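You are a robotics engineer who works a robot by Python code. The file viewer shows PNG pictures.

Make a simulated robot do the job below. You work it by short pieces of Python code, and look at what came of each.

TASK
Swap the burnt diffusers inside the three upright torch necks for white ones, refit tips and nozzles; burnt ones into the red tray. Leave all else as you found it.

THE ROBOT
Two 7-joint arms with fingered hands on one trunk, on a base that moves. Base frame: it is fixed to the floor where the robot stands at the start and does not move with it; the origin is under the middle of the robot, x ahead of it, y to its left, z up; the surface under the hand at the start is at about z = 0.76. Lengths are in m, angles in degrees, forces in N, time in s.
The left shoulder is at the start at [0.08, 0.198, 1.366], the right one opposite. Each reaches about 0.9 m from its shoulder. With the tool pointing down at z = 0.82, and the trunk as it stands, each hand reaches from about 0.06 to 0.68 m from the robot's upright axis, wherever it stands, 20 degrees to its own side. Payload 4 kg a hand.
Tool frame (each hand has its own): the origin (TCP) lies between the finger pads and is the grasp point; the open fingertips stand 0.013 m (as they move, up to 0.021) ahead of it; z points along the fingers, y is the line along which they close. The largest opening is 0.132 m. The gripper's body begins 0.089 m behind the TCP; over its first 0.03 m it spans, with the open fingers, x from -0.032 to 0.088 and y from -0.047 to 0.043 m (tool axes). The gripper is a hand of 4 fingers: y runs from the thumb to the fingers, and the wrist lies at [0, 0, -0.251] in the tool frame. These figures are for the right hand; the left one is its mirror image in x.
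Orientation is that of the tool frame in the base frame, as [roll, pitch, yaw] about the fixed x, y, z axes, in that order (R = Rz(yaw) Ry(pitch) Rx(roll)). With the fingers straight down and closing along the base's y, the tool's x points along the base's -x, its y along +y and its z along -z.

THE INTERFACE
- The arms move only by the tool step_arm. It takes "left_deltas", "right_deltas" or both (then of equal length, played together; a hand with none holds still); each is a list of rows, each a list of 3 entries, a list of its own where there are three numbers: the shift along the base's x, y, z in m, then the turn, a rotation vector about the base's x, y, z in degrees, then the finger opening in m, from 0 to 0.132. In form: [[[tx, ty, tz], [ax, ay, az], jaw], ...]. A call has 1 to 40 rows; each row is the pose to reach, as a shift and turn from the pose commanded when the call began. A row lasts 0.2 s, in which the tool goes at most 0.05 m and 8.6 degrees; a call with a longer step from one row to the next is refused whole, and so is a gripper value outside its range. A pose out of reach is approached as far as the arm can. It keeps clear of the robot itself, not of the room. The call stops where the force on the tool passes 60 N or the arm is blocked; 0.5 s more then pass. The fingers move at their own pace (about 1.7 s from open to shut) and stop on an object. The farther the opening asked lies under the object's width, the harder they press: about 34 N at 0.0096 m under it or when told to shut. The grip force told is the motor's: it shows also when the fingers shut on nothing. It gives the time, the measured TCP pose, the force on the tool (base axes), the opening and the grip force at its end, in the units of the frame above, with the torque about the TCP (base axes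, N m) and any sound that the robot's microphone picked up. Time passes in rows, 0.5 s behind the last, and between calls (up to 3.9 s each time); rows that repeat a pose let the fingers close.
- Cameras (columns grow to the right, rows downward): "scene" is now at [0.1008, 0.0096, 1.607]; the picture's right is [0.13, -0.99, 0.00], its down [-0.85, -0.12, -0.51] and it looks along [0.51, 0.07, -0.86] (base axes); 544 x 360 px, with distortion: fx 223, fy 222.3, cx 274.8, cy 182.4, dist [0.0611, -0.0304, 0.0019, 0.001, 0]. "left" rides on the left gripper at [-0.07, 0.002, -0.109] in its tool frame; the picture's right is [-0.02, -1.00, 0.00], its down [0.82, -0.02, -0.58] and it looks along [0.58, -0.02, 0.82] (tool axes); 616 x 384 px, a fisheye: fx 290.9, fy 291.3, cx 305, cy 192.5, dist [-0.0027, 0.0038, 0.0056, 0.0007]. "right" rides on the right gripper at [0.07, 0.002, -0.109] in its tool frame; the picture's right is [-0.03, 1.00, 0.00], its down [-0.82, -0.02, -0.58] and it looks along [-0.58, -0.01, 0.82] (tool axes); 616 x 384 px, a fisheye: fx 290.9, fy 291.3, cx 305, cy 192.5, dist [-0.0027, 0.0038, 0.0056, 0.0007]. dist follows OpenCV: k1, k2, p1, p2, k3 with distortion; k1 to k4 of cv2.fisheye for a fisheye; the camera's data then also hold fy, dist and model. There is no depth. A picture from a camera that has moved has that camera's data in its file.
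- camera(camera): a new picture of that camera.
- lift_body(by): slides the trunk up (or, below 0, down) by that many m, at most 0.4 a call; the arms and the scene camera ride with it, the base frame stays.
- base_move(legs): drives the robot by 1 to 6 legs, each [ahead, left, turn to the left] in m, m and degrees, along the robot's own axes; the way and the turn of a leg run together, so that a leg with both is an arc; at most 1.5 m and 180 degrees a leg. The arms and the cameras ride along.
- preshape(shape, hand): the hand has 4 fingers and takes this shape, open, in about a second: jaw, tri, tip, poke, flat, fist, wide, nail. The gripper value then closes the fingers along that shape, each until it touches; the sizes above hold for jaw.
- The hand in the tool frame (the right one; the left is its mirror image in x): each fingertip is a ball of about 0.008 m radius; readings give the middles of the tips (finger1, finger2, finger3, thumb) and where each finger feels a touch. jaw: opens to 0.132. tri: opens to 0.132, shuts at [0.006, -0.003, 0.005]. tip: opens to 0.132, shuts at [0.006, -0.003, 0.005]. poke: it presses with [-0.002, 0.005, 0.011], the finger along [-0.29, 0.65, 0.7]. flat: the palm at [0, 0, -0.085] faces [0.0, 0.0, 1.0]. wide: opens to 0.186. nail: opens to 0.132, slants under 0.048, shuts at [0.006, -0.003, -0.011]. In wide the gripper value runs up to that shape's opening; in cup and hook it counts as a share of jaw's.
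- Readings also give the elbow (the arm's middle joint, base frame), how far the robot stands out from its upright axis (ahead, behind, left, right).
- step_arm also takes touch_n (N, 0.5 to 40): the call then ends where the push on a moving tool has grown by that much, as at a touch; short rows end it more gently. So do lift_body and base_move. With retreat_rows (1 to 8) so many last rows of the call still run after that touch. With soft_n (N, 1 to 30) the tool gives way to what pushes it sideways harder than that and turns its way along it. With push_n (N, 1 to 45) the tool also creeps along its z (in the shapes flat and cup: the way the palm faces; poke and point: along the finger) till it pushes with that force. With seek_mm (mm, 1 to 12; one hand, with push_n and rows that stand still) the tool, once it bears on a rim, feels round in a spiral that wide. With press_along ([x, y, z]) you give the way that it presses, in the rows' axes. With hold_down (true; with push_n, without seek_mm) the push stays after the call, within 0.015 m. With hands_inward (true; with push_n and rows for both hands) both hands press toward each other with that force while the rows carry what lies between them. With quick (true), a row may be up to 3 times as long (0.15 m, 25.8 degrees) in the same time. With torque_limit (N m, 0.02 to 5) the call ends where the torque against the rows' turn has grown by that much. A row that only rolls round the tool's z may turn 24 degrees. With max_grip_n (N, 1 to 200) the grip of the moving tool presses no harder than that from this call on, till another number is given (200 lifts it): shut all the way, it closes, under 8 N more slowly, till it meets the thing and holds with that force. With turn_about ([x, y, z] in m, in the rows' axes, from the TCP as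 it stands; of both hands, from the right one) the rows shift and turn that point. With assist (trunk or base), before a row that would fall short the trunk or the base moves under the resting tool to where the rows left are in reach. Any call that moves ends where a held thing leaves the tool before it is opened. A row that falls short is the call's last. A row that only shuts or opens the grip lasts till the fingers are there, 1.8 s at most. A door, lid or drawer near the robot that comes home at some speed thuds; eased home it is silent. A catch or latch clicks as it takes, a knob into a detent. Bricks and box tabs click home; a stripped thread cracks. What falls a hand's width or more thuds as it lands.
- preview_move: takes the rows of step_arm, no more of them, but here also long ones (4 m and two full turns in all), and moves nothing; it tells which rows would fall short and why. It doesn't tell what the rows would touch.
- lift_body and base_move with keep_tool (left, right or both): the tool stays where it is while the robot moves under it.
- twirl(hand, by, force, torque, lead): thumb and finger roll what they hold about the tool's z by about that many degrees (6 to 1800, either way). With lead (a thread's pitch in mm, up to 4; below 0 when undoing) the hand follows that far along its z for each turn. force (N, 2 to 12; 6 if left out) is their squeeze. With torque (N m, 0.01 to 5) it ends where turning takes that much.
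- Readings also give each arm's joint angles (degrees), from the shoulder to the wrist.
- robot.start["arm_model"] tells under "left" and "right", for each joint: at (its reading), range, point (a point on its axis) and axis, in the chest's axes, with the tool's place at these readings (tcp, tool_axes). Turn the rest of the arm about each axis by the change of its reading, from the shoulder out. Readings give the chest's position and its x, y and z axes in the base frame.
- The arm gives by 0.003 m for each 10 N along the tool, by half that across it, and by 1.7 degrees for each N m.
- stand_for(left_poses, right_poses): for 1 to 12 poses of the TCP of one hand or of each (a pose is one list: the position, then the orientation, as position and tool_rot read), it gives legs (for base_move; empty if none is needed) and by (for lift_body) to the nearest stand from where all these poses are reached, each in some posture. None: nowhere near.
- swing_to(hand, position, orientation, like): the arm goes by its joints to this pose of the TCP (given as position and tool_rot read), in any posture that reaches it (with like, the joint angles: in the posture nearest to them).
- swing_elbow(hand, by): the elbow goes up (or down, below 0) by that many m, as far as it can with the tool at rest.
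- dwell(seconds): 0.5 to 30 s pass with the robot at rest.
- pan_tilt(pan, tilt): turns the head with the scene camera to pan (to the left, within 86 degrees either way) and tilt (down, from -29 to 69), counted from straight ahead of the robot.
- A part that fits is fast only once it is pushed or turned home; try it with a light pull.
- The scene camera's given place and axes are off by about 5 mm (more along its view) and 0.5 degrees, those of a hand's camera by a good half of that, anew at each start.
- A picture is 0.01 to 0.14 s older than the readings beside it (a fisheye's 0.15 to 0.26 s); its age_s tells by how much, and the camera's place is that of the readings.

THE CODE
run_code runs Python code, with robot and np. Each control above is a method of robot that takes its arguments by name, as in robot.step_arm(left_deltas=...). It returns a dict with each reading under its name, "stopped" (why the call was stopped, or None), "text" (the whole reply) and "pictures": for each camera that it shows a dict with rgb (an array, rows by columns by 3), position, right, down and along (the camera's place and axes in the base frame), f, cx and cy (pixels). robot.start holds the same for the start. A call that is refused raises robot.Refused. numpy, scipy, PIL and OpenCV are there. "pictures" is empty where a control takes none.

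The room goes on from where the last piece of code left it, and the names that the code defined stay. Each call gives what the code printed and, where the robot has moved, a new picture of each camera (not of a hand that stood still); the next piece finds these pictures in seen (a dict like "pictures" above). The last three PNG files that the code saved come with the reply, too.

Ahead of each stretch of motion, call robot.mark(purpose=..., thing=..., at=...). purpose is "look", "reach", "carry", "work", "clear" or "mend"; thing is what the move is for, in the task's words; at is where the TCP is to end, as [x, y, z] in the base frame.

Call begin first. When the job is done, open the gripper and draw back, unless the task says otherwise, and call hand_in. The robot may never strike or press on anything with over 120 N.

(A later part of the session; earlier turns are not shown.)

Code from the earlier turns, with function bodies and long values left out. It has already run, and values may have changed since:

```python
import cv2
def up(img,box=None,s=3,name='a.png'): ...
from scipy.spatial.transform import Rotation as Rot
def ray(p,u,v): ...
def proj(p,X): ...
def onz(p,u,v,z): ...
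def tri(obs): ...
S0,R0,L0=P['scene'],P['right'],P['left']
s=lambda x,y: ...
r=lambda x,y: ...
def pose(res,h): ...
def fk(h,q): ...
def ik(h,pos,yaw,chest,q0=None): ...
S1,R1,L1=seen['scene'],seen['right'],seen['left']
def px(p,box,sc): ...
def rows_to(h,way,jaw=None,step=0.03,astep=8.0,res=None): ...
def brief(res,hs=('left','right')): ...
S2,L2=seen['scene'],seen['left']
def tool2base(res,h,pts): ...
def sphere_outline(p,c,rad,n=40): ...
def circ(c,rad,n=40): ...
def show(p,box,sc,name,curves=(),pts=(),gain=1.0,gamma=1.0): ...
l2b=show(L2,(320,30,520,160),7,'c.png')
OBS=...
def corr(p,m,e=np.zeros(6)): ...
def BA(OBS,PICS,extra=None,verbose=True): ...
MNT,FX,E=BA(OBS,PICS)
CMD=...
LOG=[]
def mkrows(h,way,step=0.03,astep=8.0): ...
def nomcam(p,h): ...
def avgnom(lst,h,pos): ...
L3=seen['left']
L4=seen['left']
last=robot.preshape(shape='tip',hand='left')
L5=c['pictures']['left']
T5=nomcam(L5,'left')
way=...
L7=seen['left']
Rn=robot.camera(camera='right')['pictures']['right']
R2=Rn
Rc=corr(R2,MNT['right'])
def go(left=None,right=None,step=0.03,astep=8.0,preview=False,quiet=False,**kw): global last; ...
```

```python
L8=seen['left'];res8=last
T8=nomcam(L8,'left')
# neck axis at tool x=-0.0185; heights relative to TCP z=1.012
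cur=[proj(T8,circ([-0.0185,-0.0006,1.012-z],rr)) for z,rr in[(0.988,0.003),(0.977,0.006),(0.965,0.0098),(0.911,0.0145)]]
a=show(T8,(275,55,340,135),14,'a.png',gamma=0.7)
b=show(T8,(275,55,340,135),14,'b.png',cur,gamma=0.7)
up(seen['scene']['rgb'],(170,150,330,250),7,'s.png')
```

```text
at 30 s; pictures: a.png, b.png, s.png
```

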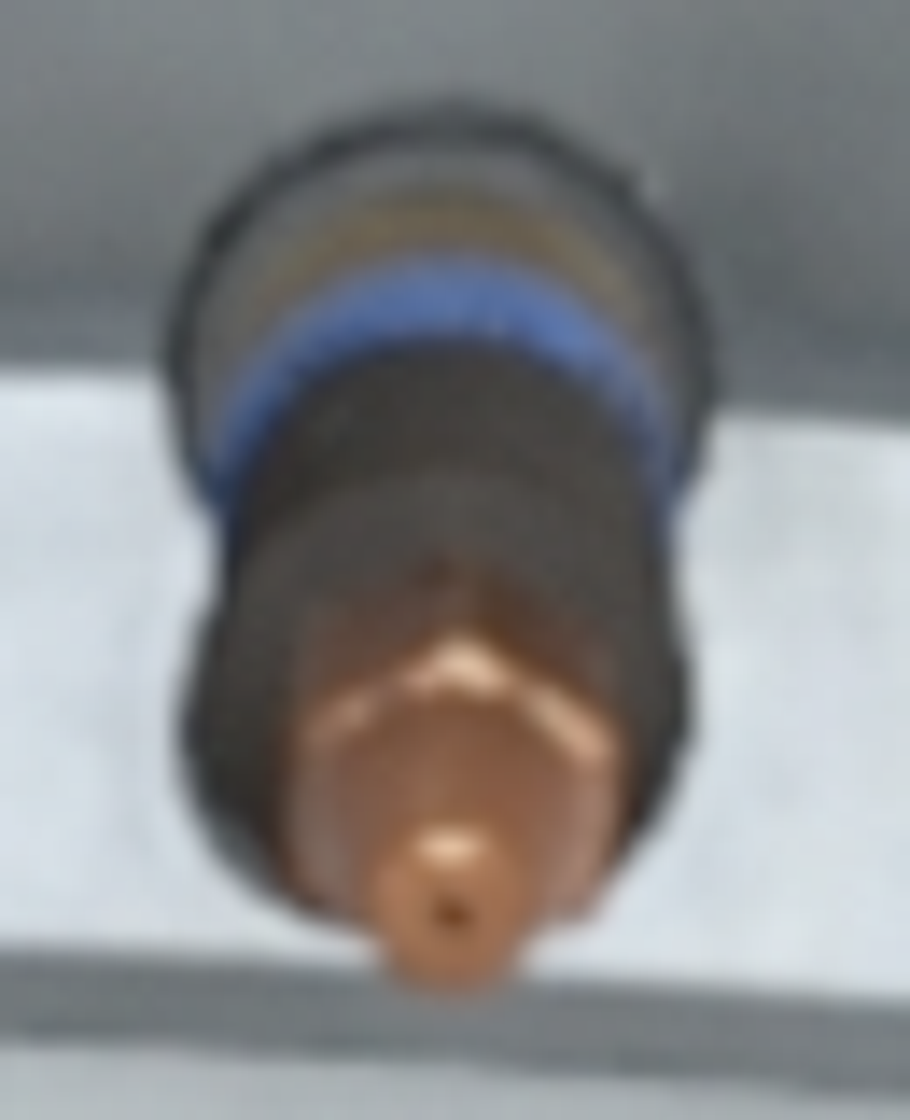

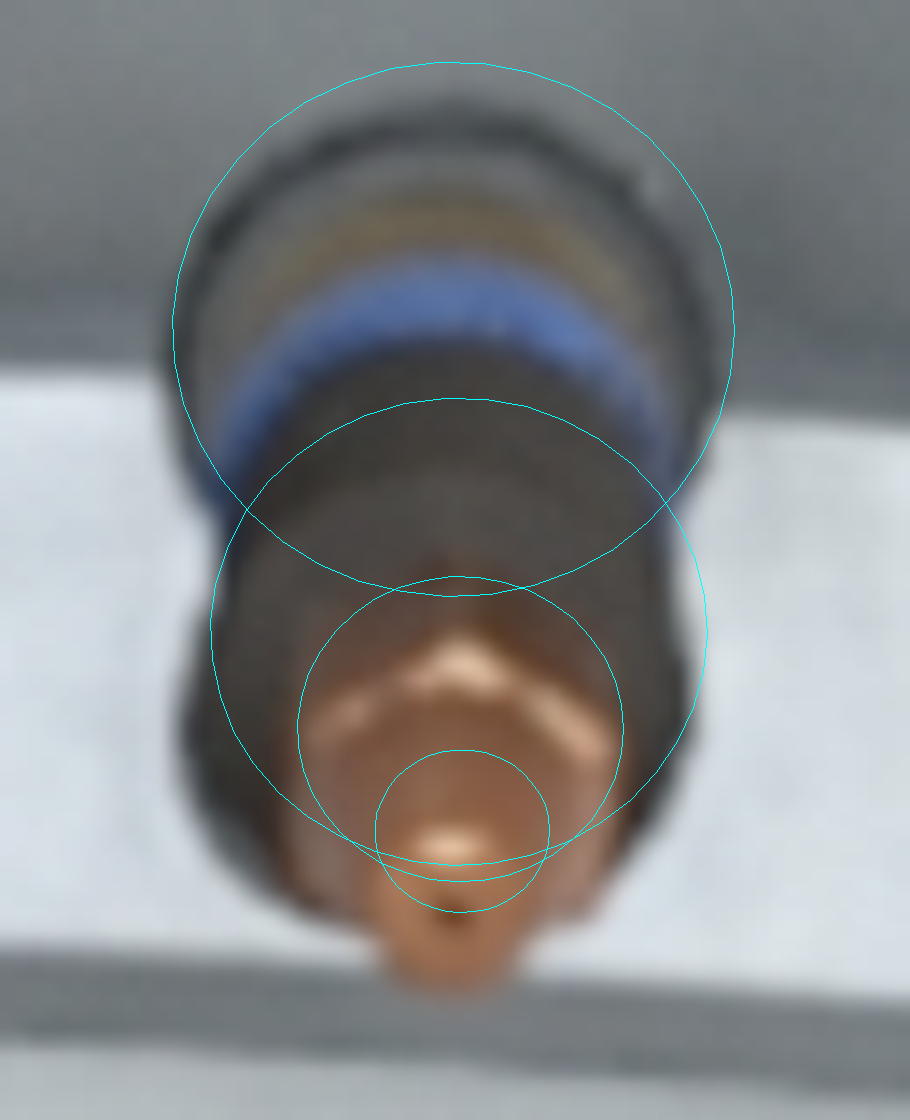

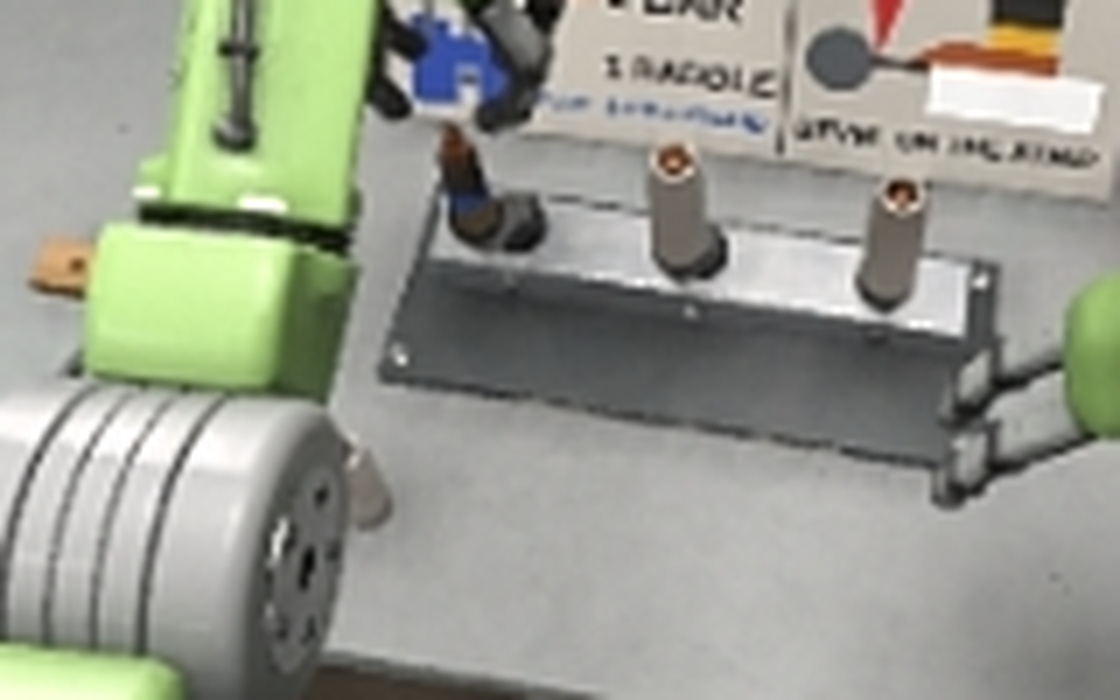

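```python
def tipdot(p,guess,rad=4):
    """sub-pixel centre of the dark bore in the copper tip"""
    g=cv2.resize(np.asarray(p['rgb'])[...,0].astype(np.float32),None,fx=8,fy=8,interpolation=cv2.INTER_CUBIC)
    d=cv2.GaussianBlur(g,(0,0),5)-cv2.GaussianBlur(g,(0,0),14)
    x0,y0=int((guess[0]+.5)*8),int((guess[1]+.5)*8);w=d[y0-rad*8:y0+rad*8,x0-rad*8:x0+rad*8]
    j,i=np.unravel_index(np.argmin(w),w.shape)
    return np.array([(x0-rad*8+i+.5)/8-.5,(y0-rad*8+j+.5)/8-.5])
print(tipdot(L8,(307,120),2),L8['position'],L8['age_s'])
for k in range(3):
    c=robot.camera(camera='left');Lx=c['pictures']['left'];print(c.keys(),tipdot(Lx,(307,119),2),Lx['position'],Lx['age_s'])
for nm,p,g in[('L2',L2,(307,143)),('L3',L3,(310,212)),('L4',L4,(309,215)),('L5',L5,(307,170))]:
    uv=tipdot(p,g,2);T=nomcam(p,'left');o,d=ray(T,*uv);print(nm,uv,p['position'],o,d)
```

```text
[306.8125 119.8125] [0.489  0.3053 1.1211] 0.242
dict_keys(['stopped', 'text', 'taken', 'pictures']) [306.8125 119.8125] [0.489  0.3053 1.1211] 0.242
dict_keys(['stopped', 'text', 'taken', 'pictures']) [306.8125 119.8125] [0.489  0.3053 1.1211] 0.242
dict_keys(['stopped', 'text', 'taken', 'pictures']) [306.8125 119.8125] [0.489  0.3053 1.1211] 0.242
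L2 [307.3125 142.5625] [0.464  0.3029 1.1429] [-0.0667  0.0015 -0.109 ] [ 0.4316 -0.0161  0.9019]
L3 [309.5625 212.5625] [0.4706 0.3034 1.0712] [-0.0667  0.0015 -0.109 ] [ 0.6336 -0.0288  0.7732]
L4 [308.6875 215.0625] [0.4718 0.3056 1.0693] [-0.0667  0.0015 -0.109 ] [ 0.6403 -0.026   0.7677]
L5 [306.8125 169.8125] [0.4899 0.3046 1.0694] [-0.0667  0.0015 -0.109 ] [ 0.514  -0.0164  0.8576]
at 30 s; pictures: none, as the robot has not moved
```

```python
robot.mark(purpose='reach',thing='tip of the left torch neck',at=[0.5608,0.3072,0.9765])
go(left=[([0.5608,0.3072,0.982],None,0.026,0.015),([0.5608,0.3072,0.9765],None,0.024,0.003),(None,None,0.0),(None,None,0.0),(None,None,0.0)],max_grip_n=30)
```

```text
t 33.3 stopped None
left [0.5614, 0.3074, 0.9775] [179.8, 0.2, 0.2] F [1.9, -0.7, -0.4] T [-0.15, -0.08, -0.02] open 0.0072 29.8 tip
   tips [[-0.0179, 0.0135, 0.0036], [0.0184, 0.0038, 0.0029], [0.0178, -0.0045, 0.0031], [-0.0185, -0.0109, 0.003]] q [1.0, -8.5, 70.7, 49.3, 58.1, -145.2, -32.9]
  > left_touch: [[-0.0193, 0.0096, 0.0074], -, -, [-0.019, -0.0066, 0.0037]]
  > left joints allow a turn about the tool's z of: [150.0, -210.0]
   read-cmd mm [0.6 0.2 1. ] cmd {'p': array([0.5608, 0.3072, 0.9765]), 'j': 0.0, 'yaw': 0.0} mean [0.67, 0.19, 0.13]
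at 33 s; pictures: scene, left
```

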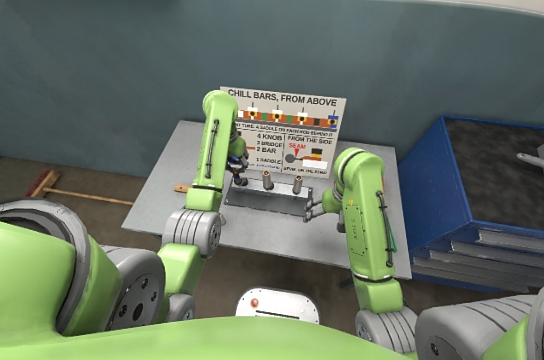

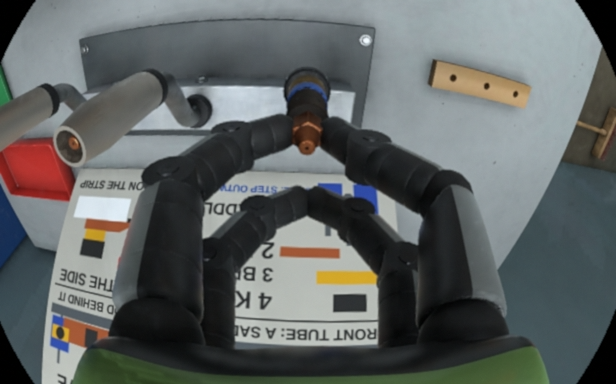

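```python
L9=seen['left'];res9=last
T9=nomcam(L9,'left')
a=show(T9,(250,60,370,180),9,'a.png',pts=proj(T9,[[-0.0193,0.0096,0.0074],[-0.019,-0.0066,0.0037],[-0.0179,0.0135,0.0036],[-0.0185,-0.0109,0.003]]),gamma=0.6)
Rn=robot.camera(camera='right')['pictures']['right']
b=show(Rn,(545,220,616,310),11,'b.png',gamma=0.7)
uv=tipdot(L9,(306,146),2);o,d=ray(T9,*uv);print(uv,o+d*((0.9775-0.988)-o[2])/d[2])
```

```text
[306.5625 147.8125] [-0.0174 -0.0001 -0.0105]
at 33 s; pictures: a.png, b.png
```

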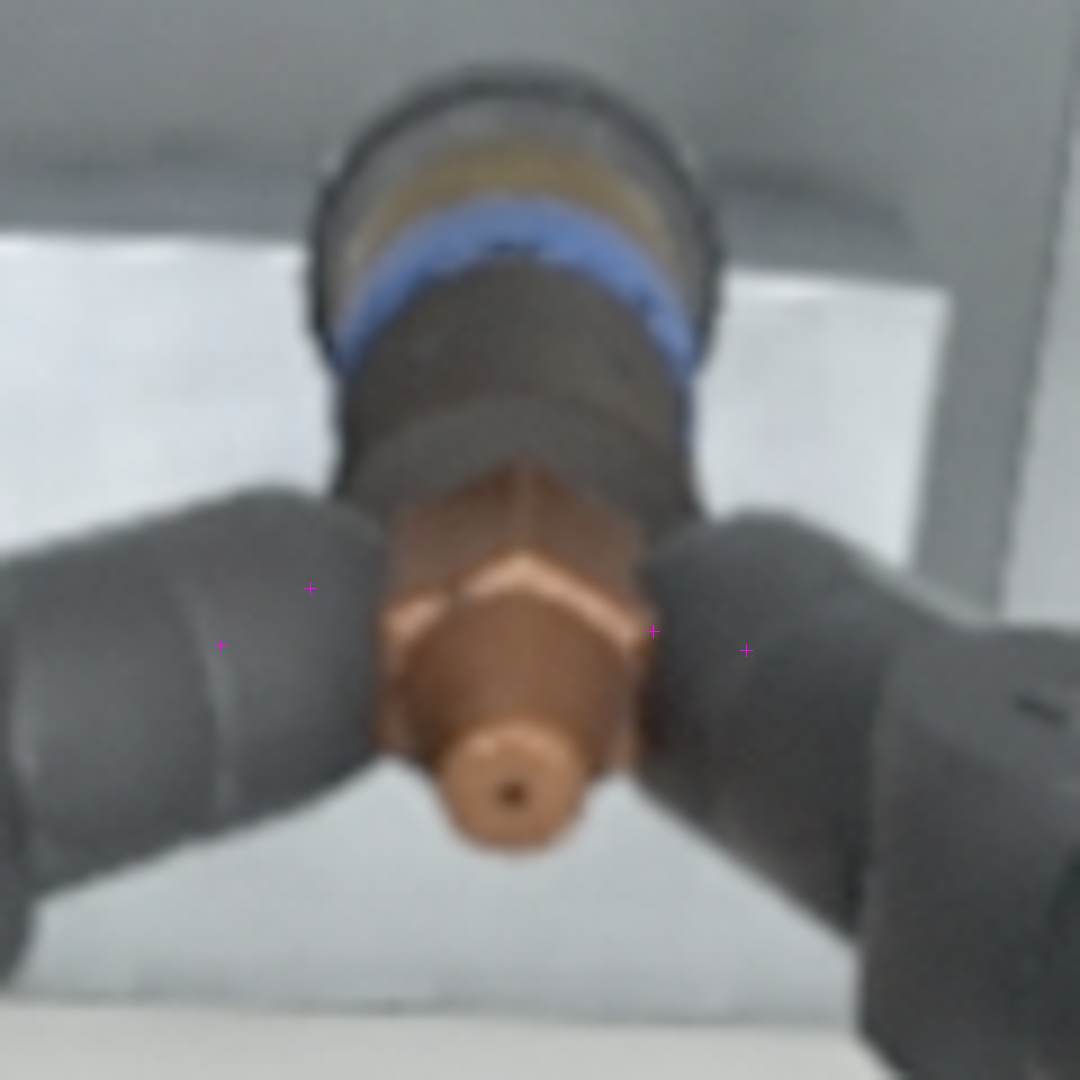

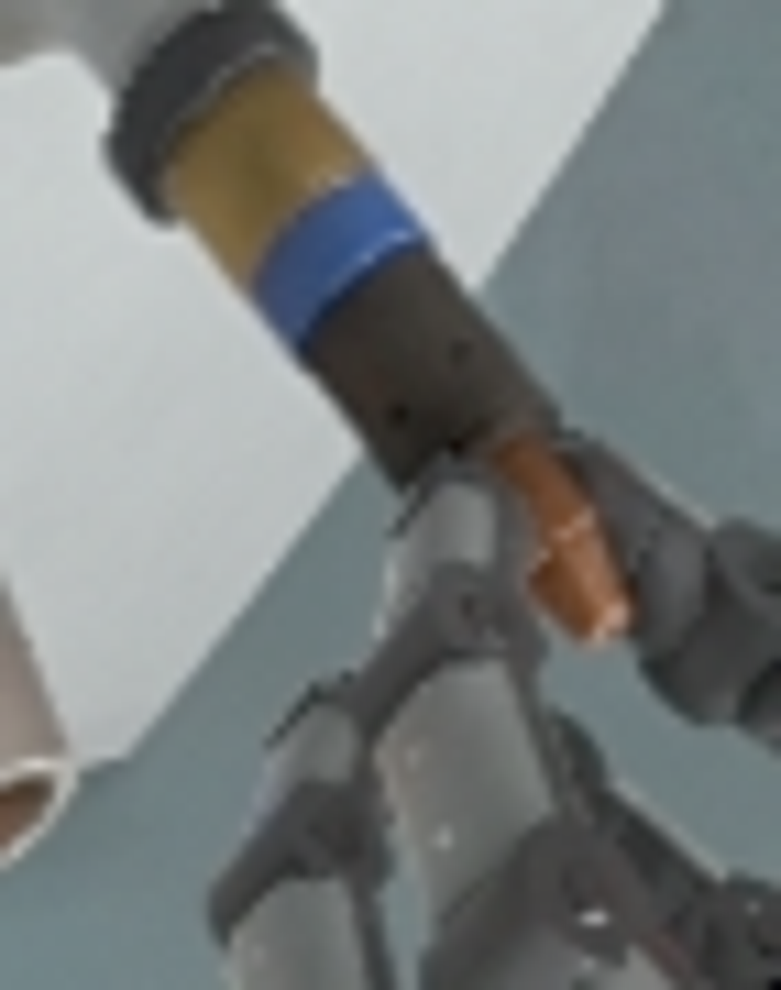

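```python
def pinch_off(h,yaw=None,off=None):
    """base-frame vector from the TCP to the middle of the camera-side pinch"""
    yaw=CMD[h]['yaw'] if yaw is None else yaw
    o=np.array(OFF[h] if off is None else off)
    return Rot.from_euler('xyz',[180,0,yaw],degrees=True).apply(o)
OFF={'left':[-0.0178,0.0003,0],'right':[0.018,0,0]}
def turn(h,deg,dz=0.0,jaw=None,per=8.4,quiet=False,shift=(0,0),**kw):
    global last
    c=CMD[h];n=int(np.ceil(abs(deg)/per));a=pinch_off(h);j=c['j'] if jaw is None else jaw
    rows=[[[shift[0]*i/n,shift[1]*i/n,dz*i/n],[0,0,deg*i/n],j] for i in range(1,n+1)]
    last=robot.step_arm(**{h+'_deltas':rows},turn_about=a.tolist(),**kw)
    ax=c['p']+a
    if last['stopped']:
        ym=last[h+'_tool_rot'][2];d=(ym-c['yaw']-deg/2+180)%360-180+deg/2;f=d/deg
    else: f=1
    c['yaw']+=deg*f;c['j']=j
    c['p']=ax+np.array([shift[0],shift[1],dz])*f-pinch_off(h)
    if 'push_n' in kw: c['p'][2]=last[h+'_position'][2]
    if not quiet:
        brief(last,(h,));print('   read-cmd mm',np.round((np.array(last[h+'_position'])-c['p'])*1000,1),'cmd',c)
    return last
robot.mark(purpose='work',thing='tip of the left torch neck',at=[0.552,0.323,0.977])
turn('left',60,dz=0.0008,per=6,torque_limit=0.6)
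```

```text
t 35.8 stopped None
left [0.5506, 0.3235, 0.9771] [179.7, 0.0, 60.0] F [3.0, 4.8, -0.2] T [-0.01, -0.05, -0.05] open 0.0074 30.1 tip
   tips [[-0.0173, 0.0111, 0.0036], [0.0184, 0.0038, 0.0029], [0.0178, -0.0045, 0.0031], [-0.0185, -0.0109, 0.003]] q [3.1, -15.1, 83.3, 39.0, 51.5, -136.4, 18.2]
  > left_touch: [[-0.0199, 0.0084, 0.0053], -, -, [-0.0188, -0.0056, 0.0044]]
  > left joints allow a turn about the tool's z of: [210.0, -160.0]
   read-cmd mm [-1.   1.  -0.2] cmd {'p': array([0.5516, 0.3225, 0.9773]), 'j': 0.0, 'yaw': 60.0}
at 36 s; pictures: scene, left
```

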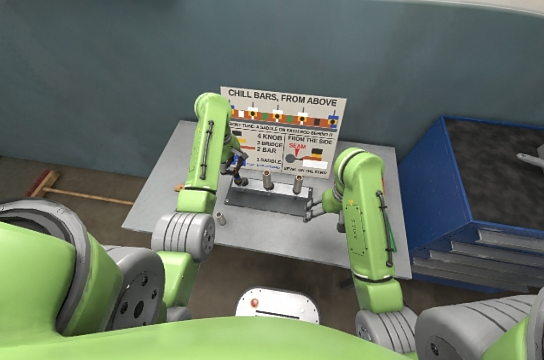

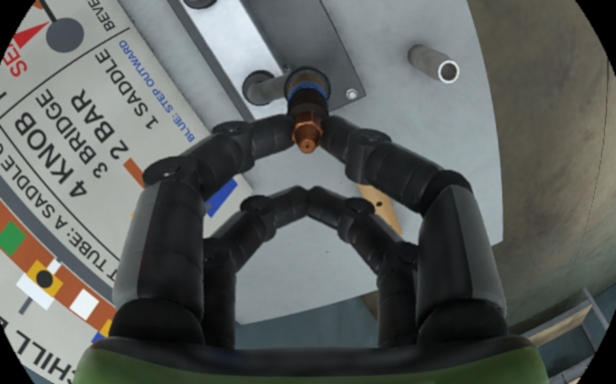

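```python
L10=seen['left']
T10=nomcam(L10,'left')
a=show(T10,(250,60,370,180),9,'a.png',gamma=0.6)
Rn=robot.camera(camera='right')['pictures']['right']
b=show(Rn,(545,220,616,310),11,'b.png',gamma=0.6)
uv=tipdot(L10,(307,145),3);o,d=ray(T10,*uv);print(uv,o+d*((0.9775-0.988)-o[2])/d[2],L10['position'])
```

```text
[306.9375 146.0625] [-0.0182 -0.0002 -0.0105] [0.5168 0.264  1.0849]
at 36 s; pictures: a.png, b.png
```

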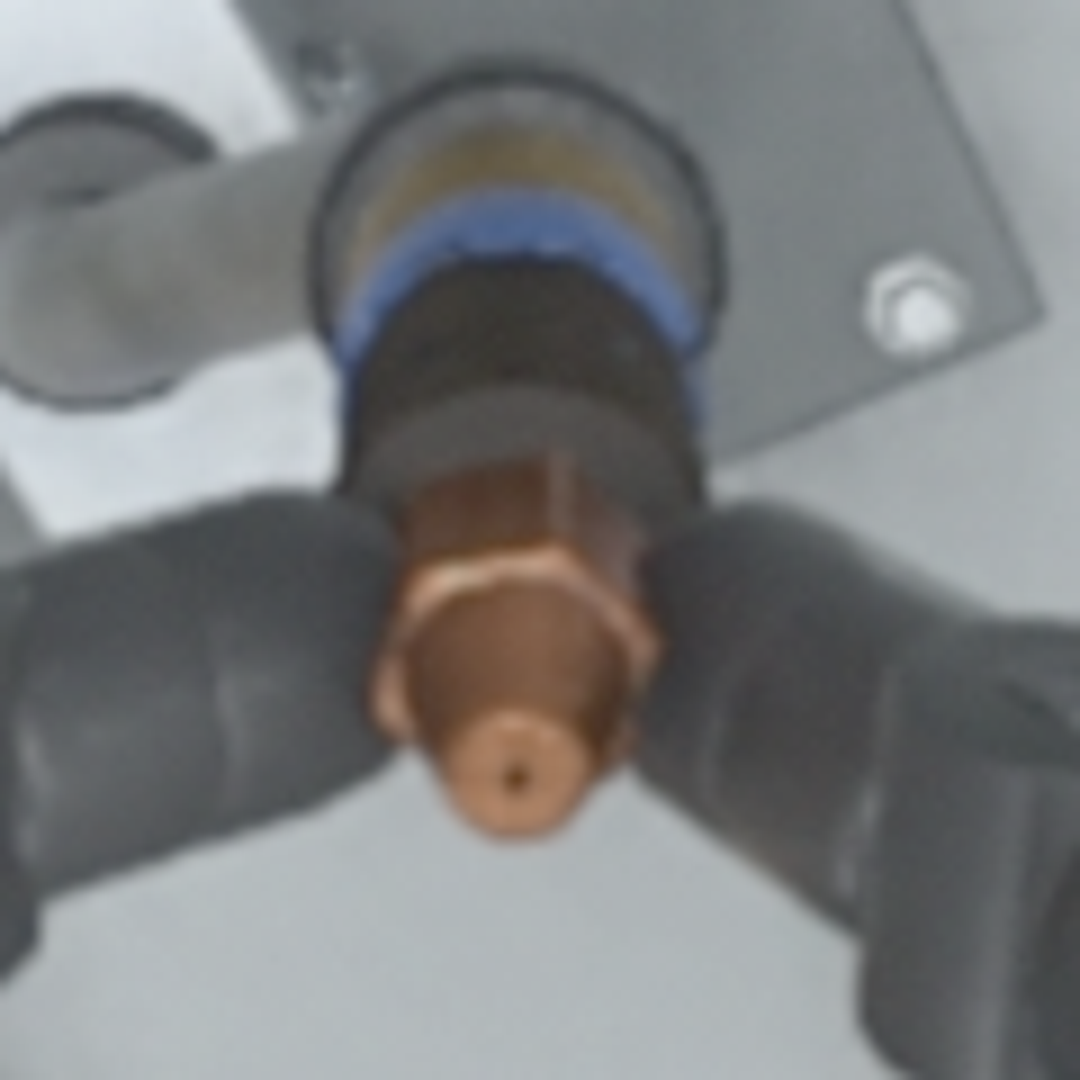

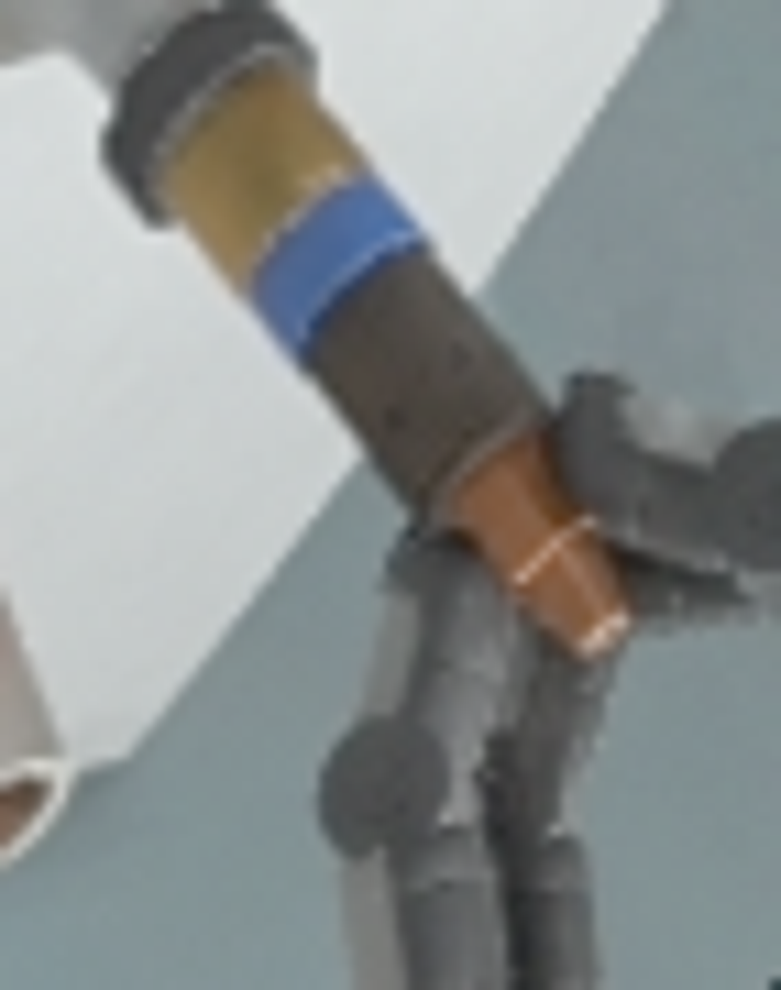

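```python
robot.mark(purpose='work',thing='tip of the left torch neck',at=[0.526,0.307,0.979])
turn('left',120,dz=0.0012,shift=(0.0003,0.0005),torque_limit=0.6)
```

```text
t 39.3 stopped None
left [0.5225, 0.3055, 0.978] [-179.9, -0.2, 180.0] F [-6.5, -4.1, -0.4] T [-0.02, 0.03, -0.06] open 0.0074 30.4 tip
   tips [[-0.0173, 0.0111, 0.0036], [0.0184, 0.0038, 0.0029], [0.0178, -0.0045, 0.0031], [-0.0185, -0.0109, 0.003]] q [0.9, -25.8, 96.3, 34.2, 48.7, -132.6, 137.8]
  > left_touch: [[-0.0184, 0.0067, 0.0042], -, -, [-0.0194, -0.0061, 0.0035]]
  > left joints allow a turn about the tool's z of: [330.0, -30.0]
   read-cmd mm [-3.  -1.6 -0.5] cmd {'p': array([0.5255, 0.3071, 0.9785]), 'j': 0.0, 'yaw': 180.0}
at 39 s; pictures: scene, left
```

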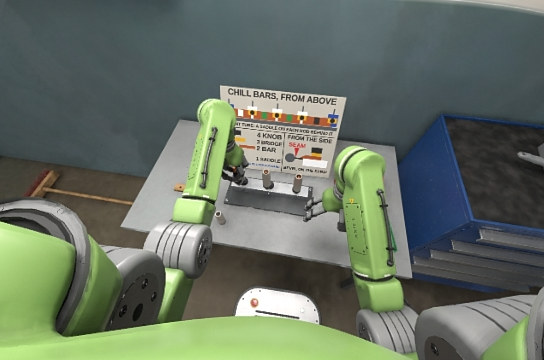

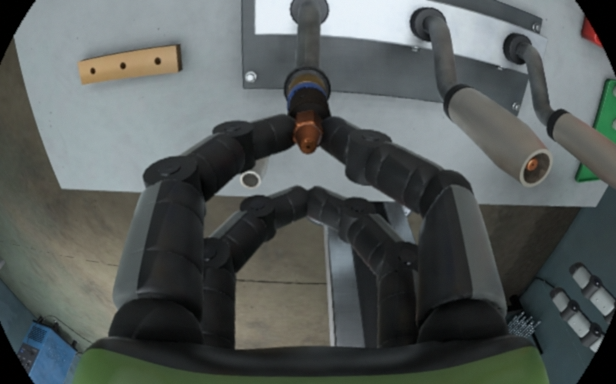

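```python
L11=seen['left'];res11=last
p=CMD['left']['p']
go(left=[(p+[-0.0028,-0.0016,0.0005],None,None),(p+[-0.0028,-0.0016,0.004],None,None,0.001),(None,None,None)],touch_n=12)
Rn=robot.camera(camera='right')['pictures']['right']
b=show(Rn,(545,220,616,310),11,'b.png',gamma=0.6)
```

```text
t 41.0 stopped None
left [0.521, 0.3054, 0.9787] [-180.0, -0.5, 179.8] F [1.0, -1.5, -8.7] T [0.02, 0.26, -0.06] open 0.0073 30.4 tip
   tips [[-0.0173, 0.0111, 0.0036], [0.0184, 0.0038, 0.0029], [0.0178, -0.0045, 0.0031], [-0.0185, -0.0109, 0.003]] q [0.7, -26.1, 95.7, 36.5, 50.6, -135.5, 139.8]
  > left_touch: [[-0.0189, 0.0065, 0.0042], -, -, [-0.0188, -0.0061, 0.0042]]
  > left joints allow a turn about the tool's z of: [330.0, -30.0]
   read-cmd mm [-1.7 -0.1 -3.8] cmd {'p': array([0.5227, 0.3055, 0.9825]), 'j': 0.0, 'yaw': 180.0} mean None
at 41 s; pictures: scene, b.png
```

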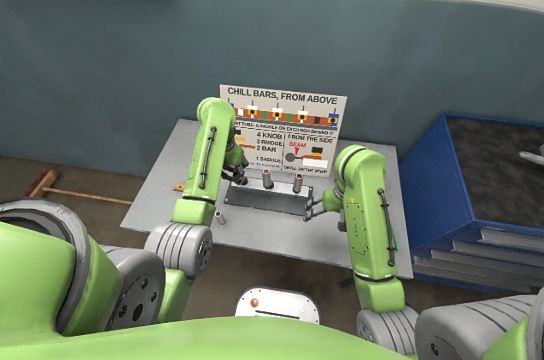

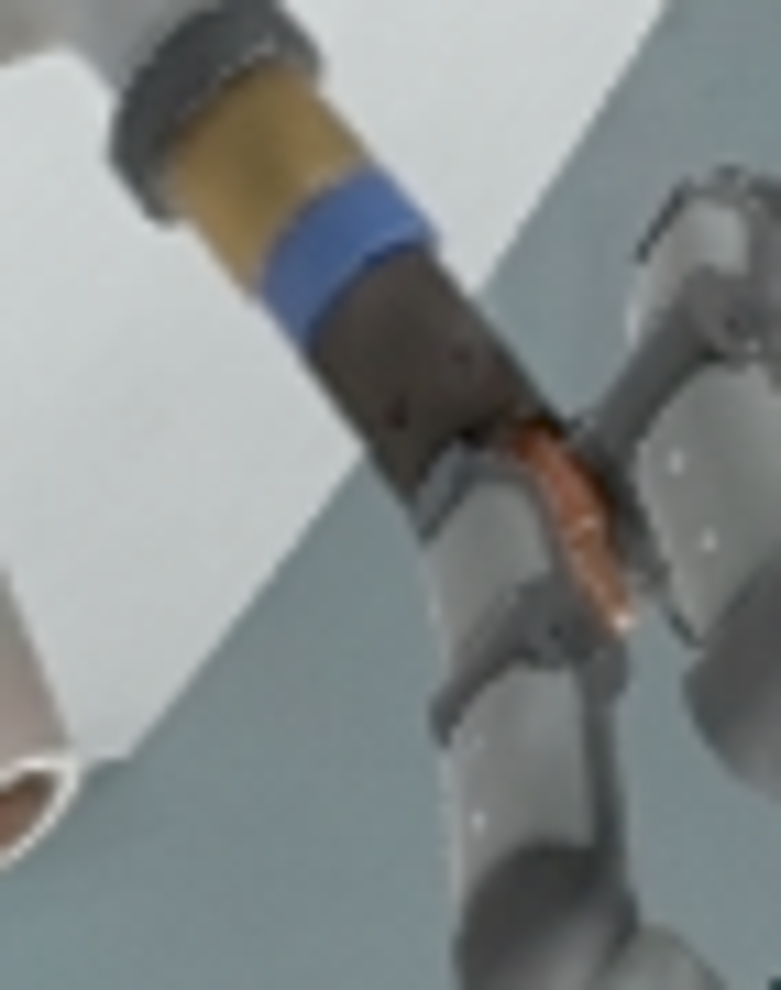

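```python
l11a=show(L11,(70,30,290,130),6,'a.png')
l11b=show(L11,(440,70,616,220),7,'b.png')
l9a=show(L9,(340,20,540,120),7,'c.png')
print(tipdot(L11,(309,146),3),L11['position'],L9['position'])
print(tipdot(L11,(533,164),2),tipdot(L9,(73,145),2),tipdot(L8,(113,119),2),tipdot(L5,(52,162),2),tipdot(L3,(75,196),2),tipdot(L2,(140,138),2))
```

```text
[307.6875 146.5625] [0.5925 0.3087 1.0849] [0.4917 0.3066 1.0852]
[532.0625 164.1875] [ 73.1875 143.0625] [111.5625 118.5625] [ 52.0625 161.3125] [ 74.8125 196.1875] [139.4375 138.1875]
at 41 s; pictures: a.png, b.png, c.png
```

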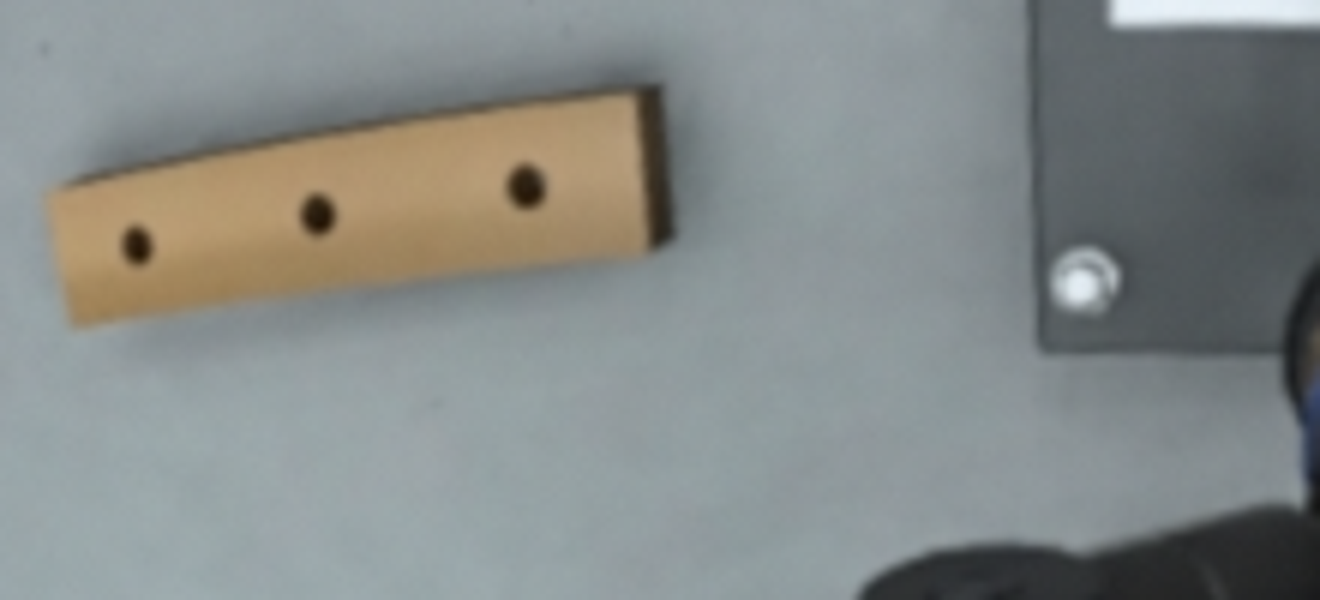

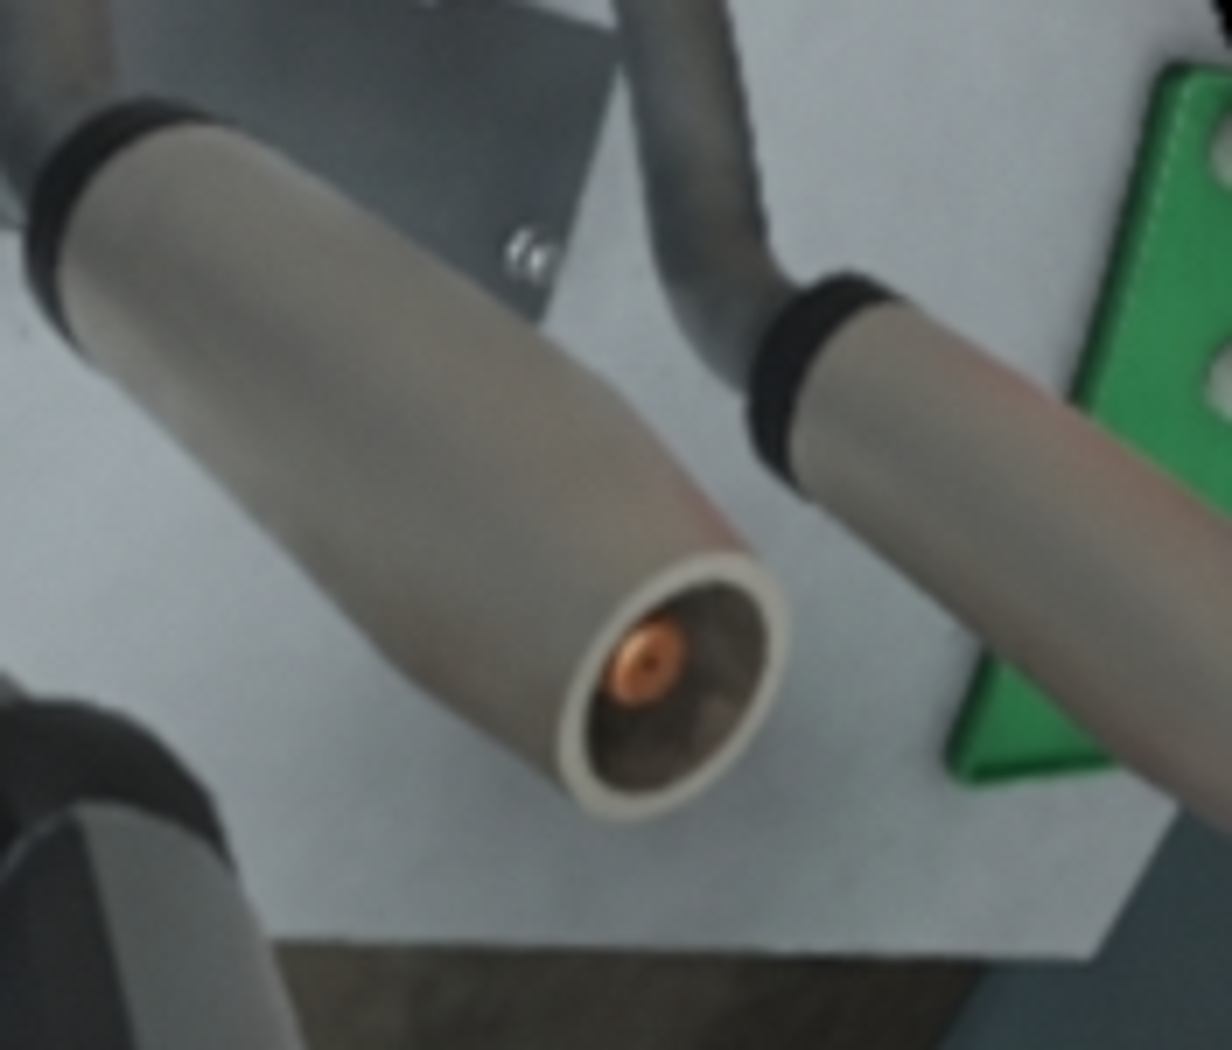

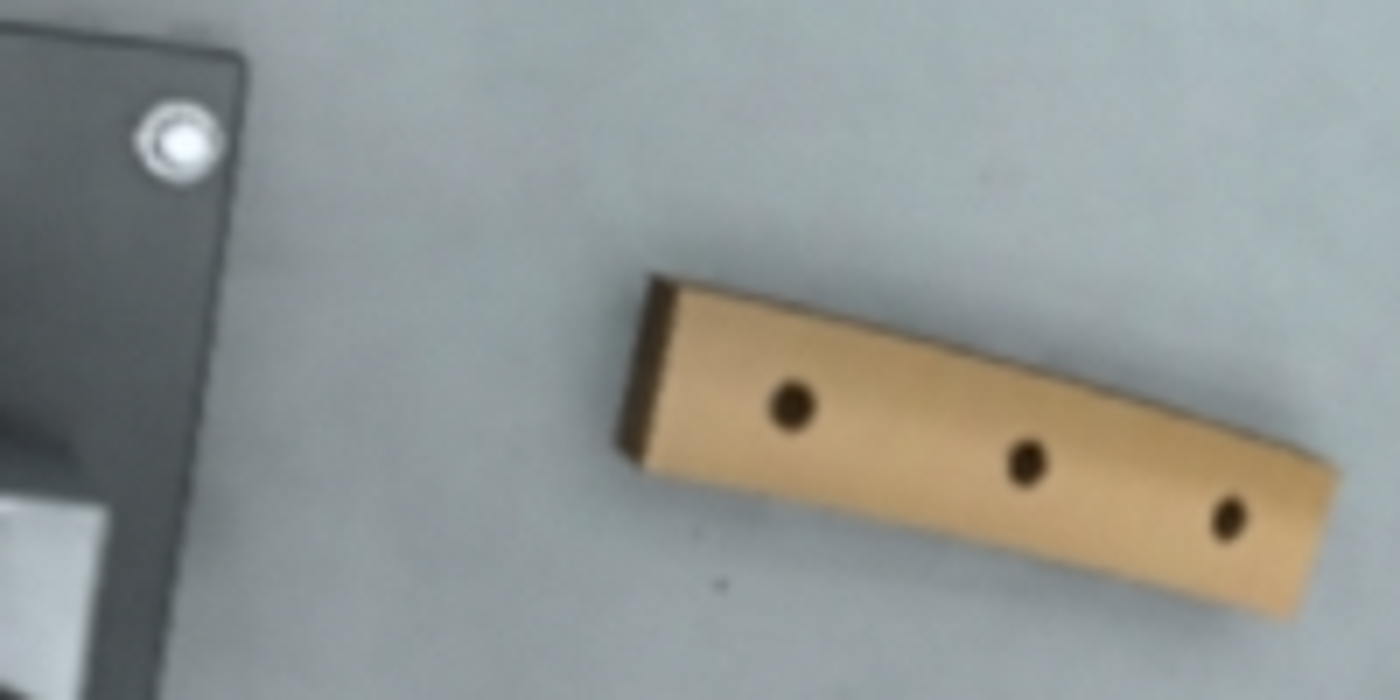

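```python
l3c=px(L3,(340,40),7); l3b=px(L3,(40,40),6)
O=lambda p,g,rad=2:(p,*tipdot(p,g,rad))
OBS['h1']+=[l11a(526,186),l9a(792,406),l3c(798,412),O(L8,(440,73),3),O(L5,(458,81),3)]
OBS['h2']+=[l11a(318,215),l9a(1026,463),l3c(1031,462),O(L8,(471,80),3),O(L5,(492,89),3)]
OBS['h3']+=[l11a(137,246),l9a(1228,518),l3c(1231,511),O(L8,(499,89),3),O(L5,(521,98),3)]
OBS['bNL']+=[l11a(1085,280),l9a(179,142),l3c(185,156)]
OBS['bNR']+=[l11b(531,251),l3b(247,172)]
OBS['sp2']=[l11a(44,47),(L2,*l2b(1188,665)[1:])]
del OBS['sp2']
OBS['tM']=[O(L11,(532,164)),O(L9,(73,143)),O(L8,(112,119)),O(L5,(52,161)),O(L3,(75,196)),O(L2,(139,138))]
OBS['tL']=[O(L2,(307,143)),O(L3,(310,212)),O(L5,(307,170)),O(L8,(307,120)),O(L9,(307,148))]
PICS=[('scene',S0,0),('scene',S1,1),('right',R0,0),('right',R1,1),('left',L1,1),('left',L2,1),('left',L3,1),('left',L5,1),('left',L8,1),('left',L9,1),('left',L11,1)]
def ex(m,X): return np.array([(X['speck'][2]-0.760)/0.01,(X['pNR'][2]-0.760)/0.003])
MNT,FX,E=BA(OBS,PICS,ex)
for nm,p in[('L5',L5),('L9',L9),('L10',L10),('L11',L11)]:
    T=nomcam(p,'left');uv=tipdot(p,(307,170 if nm=='L5' else 147),3);o,d=ray(T,*uv)
    z=(0.961 if nm=='L5' else 0.9775)-FX['tL'][2];print(nm,o+d*(z-o[2])/d[2])
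```

```text
cost 180.30491722044542 281
[[ -2.3433   1.1604 -10.6292  -0.0462   0.1156  -0.1943]
 [ -0.8782  -2.0056   2.7947  -0.1119   0.3887   0.0506]
 [  0.0391   0.793    1.7342  -0.3303  -0.084   -0.051 ]]
[[3.0208 2.8425 4.7888 0.2002 0.2016 0.2492]
 [1.6507 1.503  2.0776 0.1661 0.1696 0.1528]
 [0.5336 1.1387 1.5962 0.1345 0.1157 0.1451]]
[[-0.12   -0.0084 -0.0484 -0.0337 -0.0027  0.0266]
 [-0.0031  0.0827  0.1472  0.0209  0.0039 -0.0199]
 [ 0.2095 -0.0243 -0.2625  0.1128 -0.0017  0.0048]
 [-0.3497 -0.1101 -0.054  -0.0561 -0.0171  0.0169]
 [ 0.3752  0.2119 -0.3494  0.0478 -0.0316  0.0029]
 [ 1.6557  0.6655  0.031  -0.0346 -0.0264  0.063 ]
 [-0.6817 -0.1048  1.5116  0.0424  0.1004  0.2192]
 [ 0.5762  0.6229 -0.3421  0.0213 -0.1396 -0.0567]
 [-0.1758 -0.3139 -0.6414 -0.0297  0.0159 -0.0103]
 [-0.7463 -0.8461  0.0339 -0.0188  0.0238  0.0476]
 [-0.3299 -0.1857  0.0881 -0.0549  0.0688 -0.7378]]
[ 0.5558 -0.2045  0.0315]
NL [541.3 307.1 989.8] [0.8 0.5 2. ]
NM [537.8 197.3 988.6] [0.7 0.8 1.8]
NR [533.8  87.3 988.5] [1.  1.6 2. ]
bNR [506.2  27.9 768.5] [1.  1.4 2.1]
bFR [617.1  23.3 768.9] [2.7 1.6 3.6]
bNL [518.7 367.7 770.8] [0.5 0.6 2.4]
h1 [546.9 475.9 772.4] [0.8 1.3 2.7]
h2 [548.7 525.1 773. ] [0.9 1.8 2.8]
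h3 [550.5 574.4 773.4] [1.1 2.4 3.1]
wc [537.6 603.8 767.8] [1.2 3.  3.6]
wc2 [560.9 450.4 773. ] [1.  1.4 2.7]
pNR [490.3  17.1 762.6] [1.1 1.4 2.1]
blkL [569.3 355.2 804.2] [0.8 0.8 2.4]
blkR [557.7  35.7 805.1] [2.4 1.6 3.4]
W1 [ 513.8 -248.2  786.6] [2.  3.  2.7]
W2 [ 567.6 -248.4  786.1] [2.1 3.  2.6]
W3 [ 570.3 -210.7  786. ] [2.  2.7 2.6]
dot [707.2 363.5 791.3] [1.7 1.1 2.8]
speck [624.4  -6.2 771.8] [3.2 1.7 2.8]
red [628.8 -79.  785.6] [1.7 1.9 2.4]
red2 [ 624.9 -274.6  784.1] [2.5 3.3 2.7]
tM [537.5 197.8 985.8] [0.6 1.1 1.9]
tL [542.3 307.2 985.1] [0.7 0.5 2.1]
L5 [-0.0177  0.0002 -0.0241]
L9 [-0.0176  0.0002 -0.0076]
L10 [-0.0184  0.0001 -0.0076]
L11 [-0.0182 -0.0002 -0.0076]
at 41 s; pictures: none, as the robot has not moved
```

```python
AX={'L':np.array([0.5418,0.3064])}
OFF['left']=[-0.0183,0.0004,0]
def tcp_for(h,ax,z,yaw):
    return np.array([ax[0],ax[1],z])-pinch_off(h,yaw)
def send(h,seq,quiet=False,**kw):
    """seq: list of (absolute tcp, yaw, jaw), one per row"""
    global last
    c=CMD[h];rows=[[(np.array(p)-c['p']).tolist(),[0,0,float(y-c['yaw'])],float(j)] for p,y,j in seq]
    last=robot.step_arm(**{h+'_deltas':rows},**kw)
    if last['stopped']:
        import re
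        m_=re.search(r'row (\d+)',last['stopped']);k=int(m_.group(1))-1 if m_ else len(seq)-1
        prev=seq[k-1] if k>0 else (c['p'],c['yaw'],c['j']);cur=seq[k]
        if abs(cur[1]-prev[1])>1:
            ym=last[h+'_tool_rot'][2];y=cur[1]+((ym-cur[1]+180)%360-180)
            ys=[c['yaw']]+[q[1] for q in seq[:k+1]];ps=np.array([c['p']]+[q[0] for q in seq[:k+1]])
            o_=np.argsort(ys,kind='stable');p=np.array([np.interp(y,np.array(ys)[o_],ps[o_,i]) for i in range(3)])
        else:
            y=cur[1];A_,B_=np.array(prev[0]),np.array(cur[0]);d=B_-A_
            p=A_+d*np.clip((np.array(last[h+'_position'])-A_)@d/max(d@d,1e-12),-2,1)
        c.update(p=p,yaw=y,j=cur[2])
    else: c.update(p=np.array(seq[-1][0],float),yaw=seq[-1][1],j=seq[-1][2])
    if 'push_n' in kw: c['p'][2]=last[h+'_position'][2]
    if not quiet:
        brief(last,(h,));print('   read-cmd mm',np.round((np.array(last[h+'_position'])-c['p'])*1000,1),'cmd',c,'mean',last.get(h+'_mean force'))
    return last
def arc(h,ax,z0,z1,y0,y1,j,per=8.4,ease=True):
    D=abs(y1-y0)
    if ease and D>3*per:
        n=int(np.ceil((D-per*1.0)/per));w=np.r_[0.5,np.ones(n),0.4,0.1]
    else: w=np.ones(int(np.ceil(D/per)))
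    t=np.cumsum(w)/w.sum()
    return [(tcp_for(h,ax,z0+(z1-z0)*u,y0+(y1-y0)*u),y0+(y1-y0)*u,j) for u in t]
def regrip(h,ax,z,y1,open_=0.03,**kw):
    c=CMD[h];y0=c['yaw'];p=c['p'].copy();p[2]=z
    seq=[(p,y0,c['j']),(p,y0,open_)]+arc(h,ax,z,z,y0,y1,open_,per=17)
    e=seq[-1][0];seq+=[(e,y1,0.02),(e,y1,0.0),(e,y1,0.0)]
    return send(h,seq,quick=True,**kw)
robot.mark(purpose='work',thing='tip of the left torch neck',at=tcp_for('left',AX['L'],0.978,-120).tolist())
regrip('left',AX['L'],0.978,-120,max_grip_n=30)
```

```text
t 47.9 stopped None
left [0.532, 0.2899, 0.9793] [179.9, 0.0, -119.9] F [-0.9, 0.3, -0.3] T [-0.03, -0.02, 0.03] open 0.0141 15.6 tip
   tips [[-0.018, 0.0177, 0.0042], [0.0183, 0.0083, 0.0061], [0.0169, -0.0089, 0.0064], [-0.0179, -0.0185, 0.0049]] q [-1.4, -14.4, 71.2, 58.2, 65.0, -153.7, -143.5]
  > left joints allow a turn about the tool's z of: [30.0, -330.0]
   read-cmd mm [-1.  -0.5  1.3] cmd {'p': array([0.533 , 0.2904, 0.978 ]), 'j': 0.0, 'yaw': -120} mean [0.33, -0.03, 0.09]
at 48 s; pictures: scene, left
```

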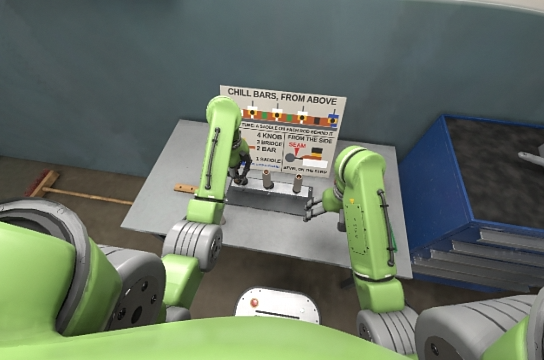

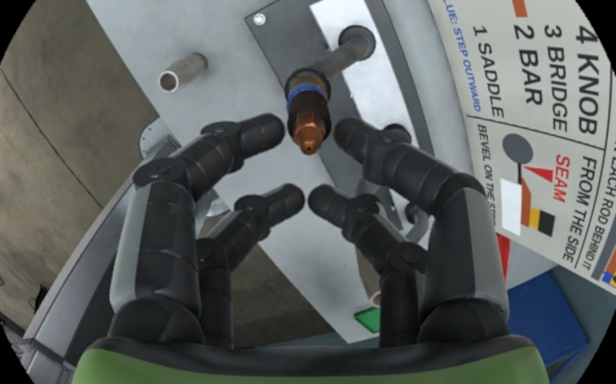

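```python
L12=seen['left']
c=CMD['left']
send('left',[(c['p'],c['yaw'],0.0)]*2,max_grip_n=30)
```

```text
t 49.3 stopped None
left [0.5319, 0.2892, 0.9783] [179.9, -0.2, -119.9] F [-0.1, 0.3, 0.0] T [-0.11, 0.04, 0.01] open 0.0085 30.0 tip
   tips [[-0.0177, 0.0111, 0.0043], [0.0178, 0.0056, 0.0051], [0.0181, -0.0046, 0.0051], [-0.0183, -0.012, 0.0032]] q [-1.3, -14.5, 71.3, 58.1, 65.1, -153.7, -143.5]
  > left_touch: [[-0.019, 0.0067, 0.0042], -, -, [-0.0187, -0.0074, 0.0033]]
  > left joints allow a turn about the tool's z of: [30.0, -330.0]
   read-cmd mm [-1.1 -1.2  0.3] cmd {'p': array([0.533 , 0.2904, 0.978 ]), 'j': 0.0, 'yaw': -120} mean [-0.84, 0.15, 0.37]
at 49 s; pictures: scene
```

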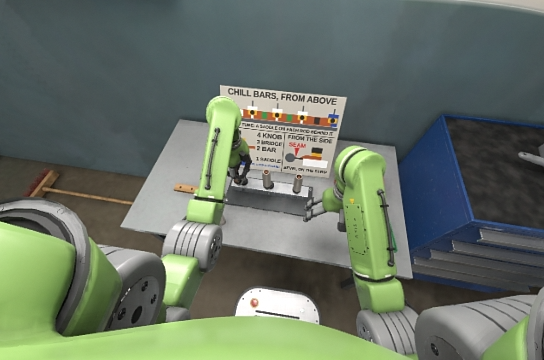

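```python
L13=robot.camera(camera='left')['pictures']['left'];print(tipdot(L13,(308,147),3))
robot.mark(purpose='work',thing='tip of the left torch neck',at=tcp_for('left',AX['L'],0.9805,180).tolist())
send('left',arc('left',AX['L'],0.9785,0.9805,-120,180,0.0))
L14=robot.camera(camera='left')['pictures']['left'];print(tipdot(L14,(308,147),3))
a=show(L13,(260,60,360,170),8,'a.png',gamma=0.6)
a=show(L14,(260,60,360,170),8,'c.png',gamma=0.6)
Rn=robot.camera(camera='right')['pictures']['right']
b=show(Rn,(545,220,616,310),11,'b.png',gamma=0.6)
```

```text
[309.3125 149.6875]
t 57.5 stopped None
left [0.5243, 0.3063, 0.981] [179.9, -0.1, -179.9] F [-0.3, 1.8, -1.7] T [0.02, 0.08, 0.01] open 0.0085 30.2 tip
   tips [[-0.0177, 0.0111, 0.0043], [0.0178, 0.0056, 0.0051], [0.0181, -0.0046, 0.0051], [-0.0183, -0.012, 0.0032]] q [0.7, -25.3, 96.1, 35.8, 50.9, -135.9, 140.4]
  > left_touch: [[-0.0181, 0.0076, 0.0041], -, -, [-0.018, -0.0073, 0.003]]
  > left joints allow a turn about the tool's z of: [330.0, -30.0]
   read-cmd mm [0.8 0.3 0.5] cmd {'p': array([0.5235, 0.306 , 0.9805]), 'j': 0.0, 'yaw': np.float64(180.0)} mean None
[309.1875 149.0625]
at 57 s; pictures: scene, left, a.png, c.png, b.png
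```

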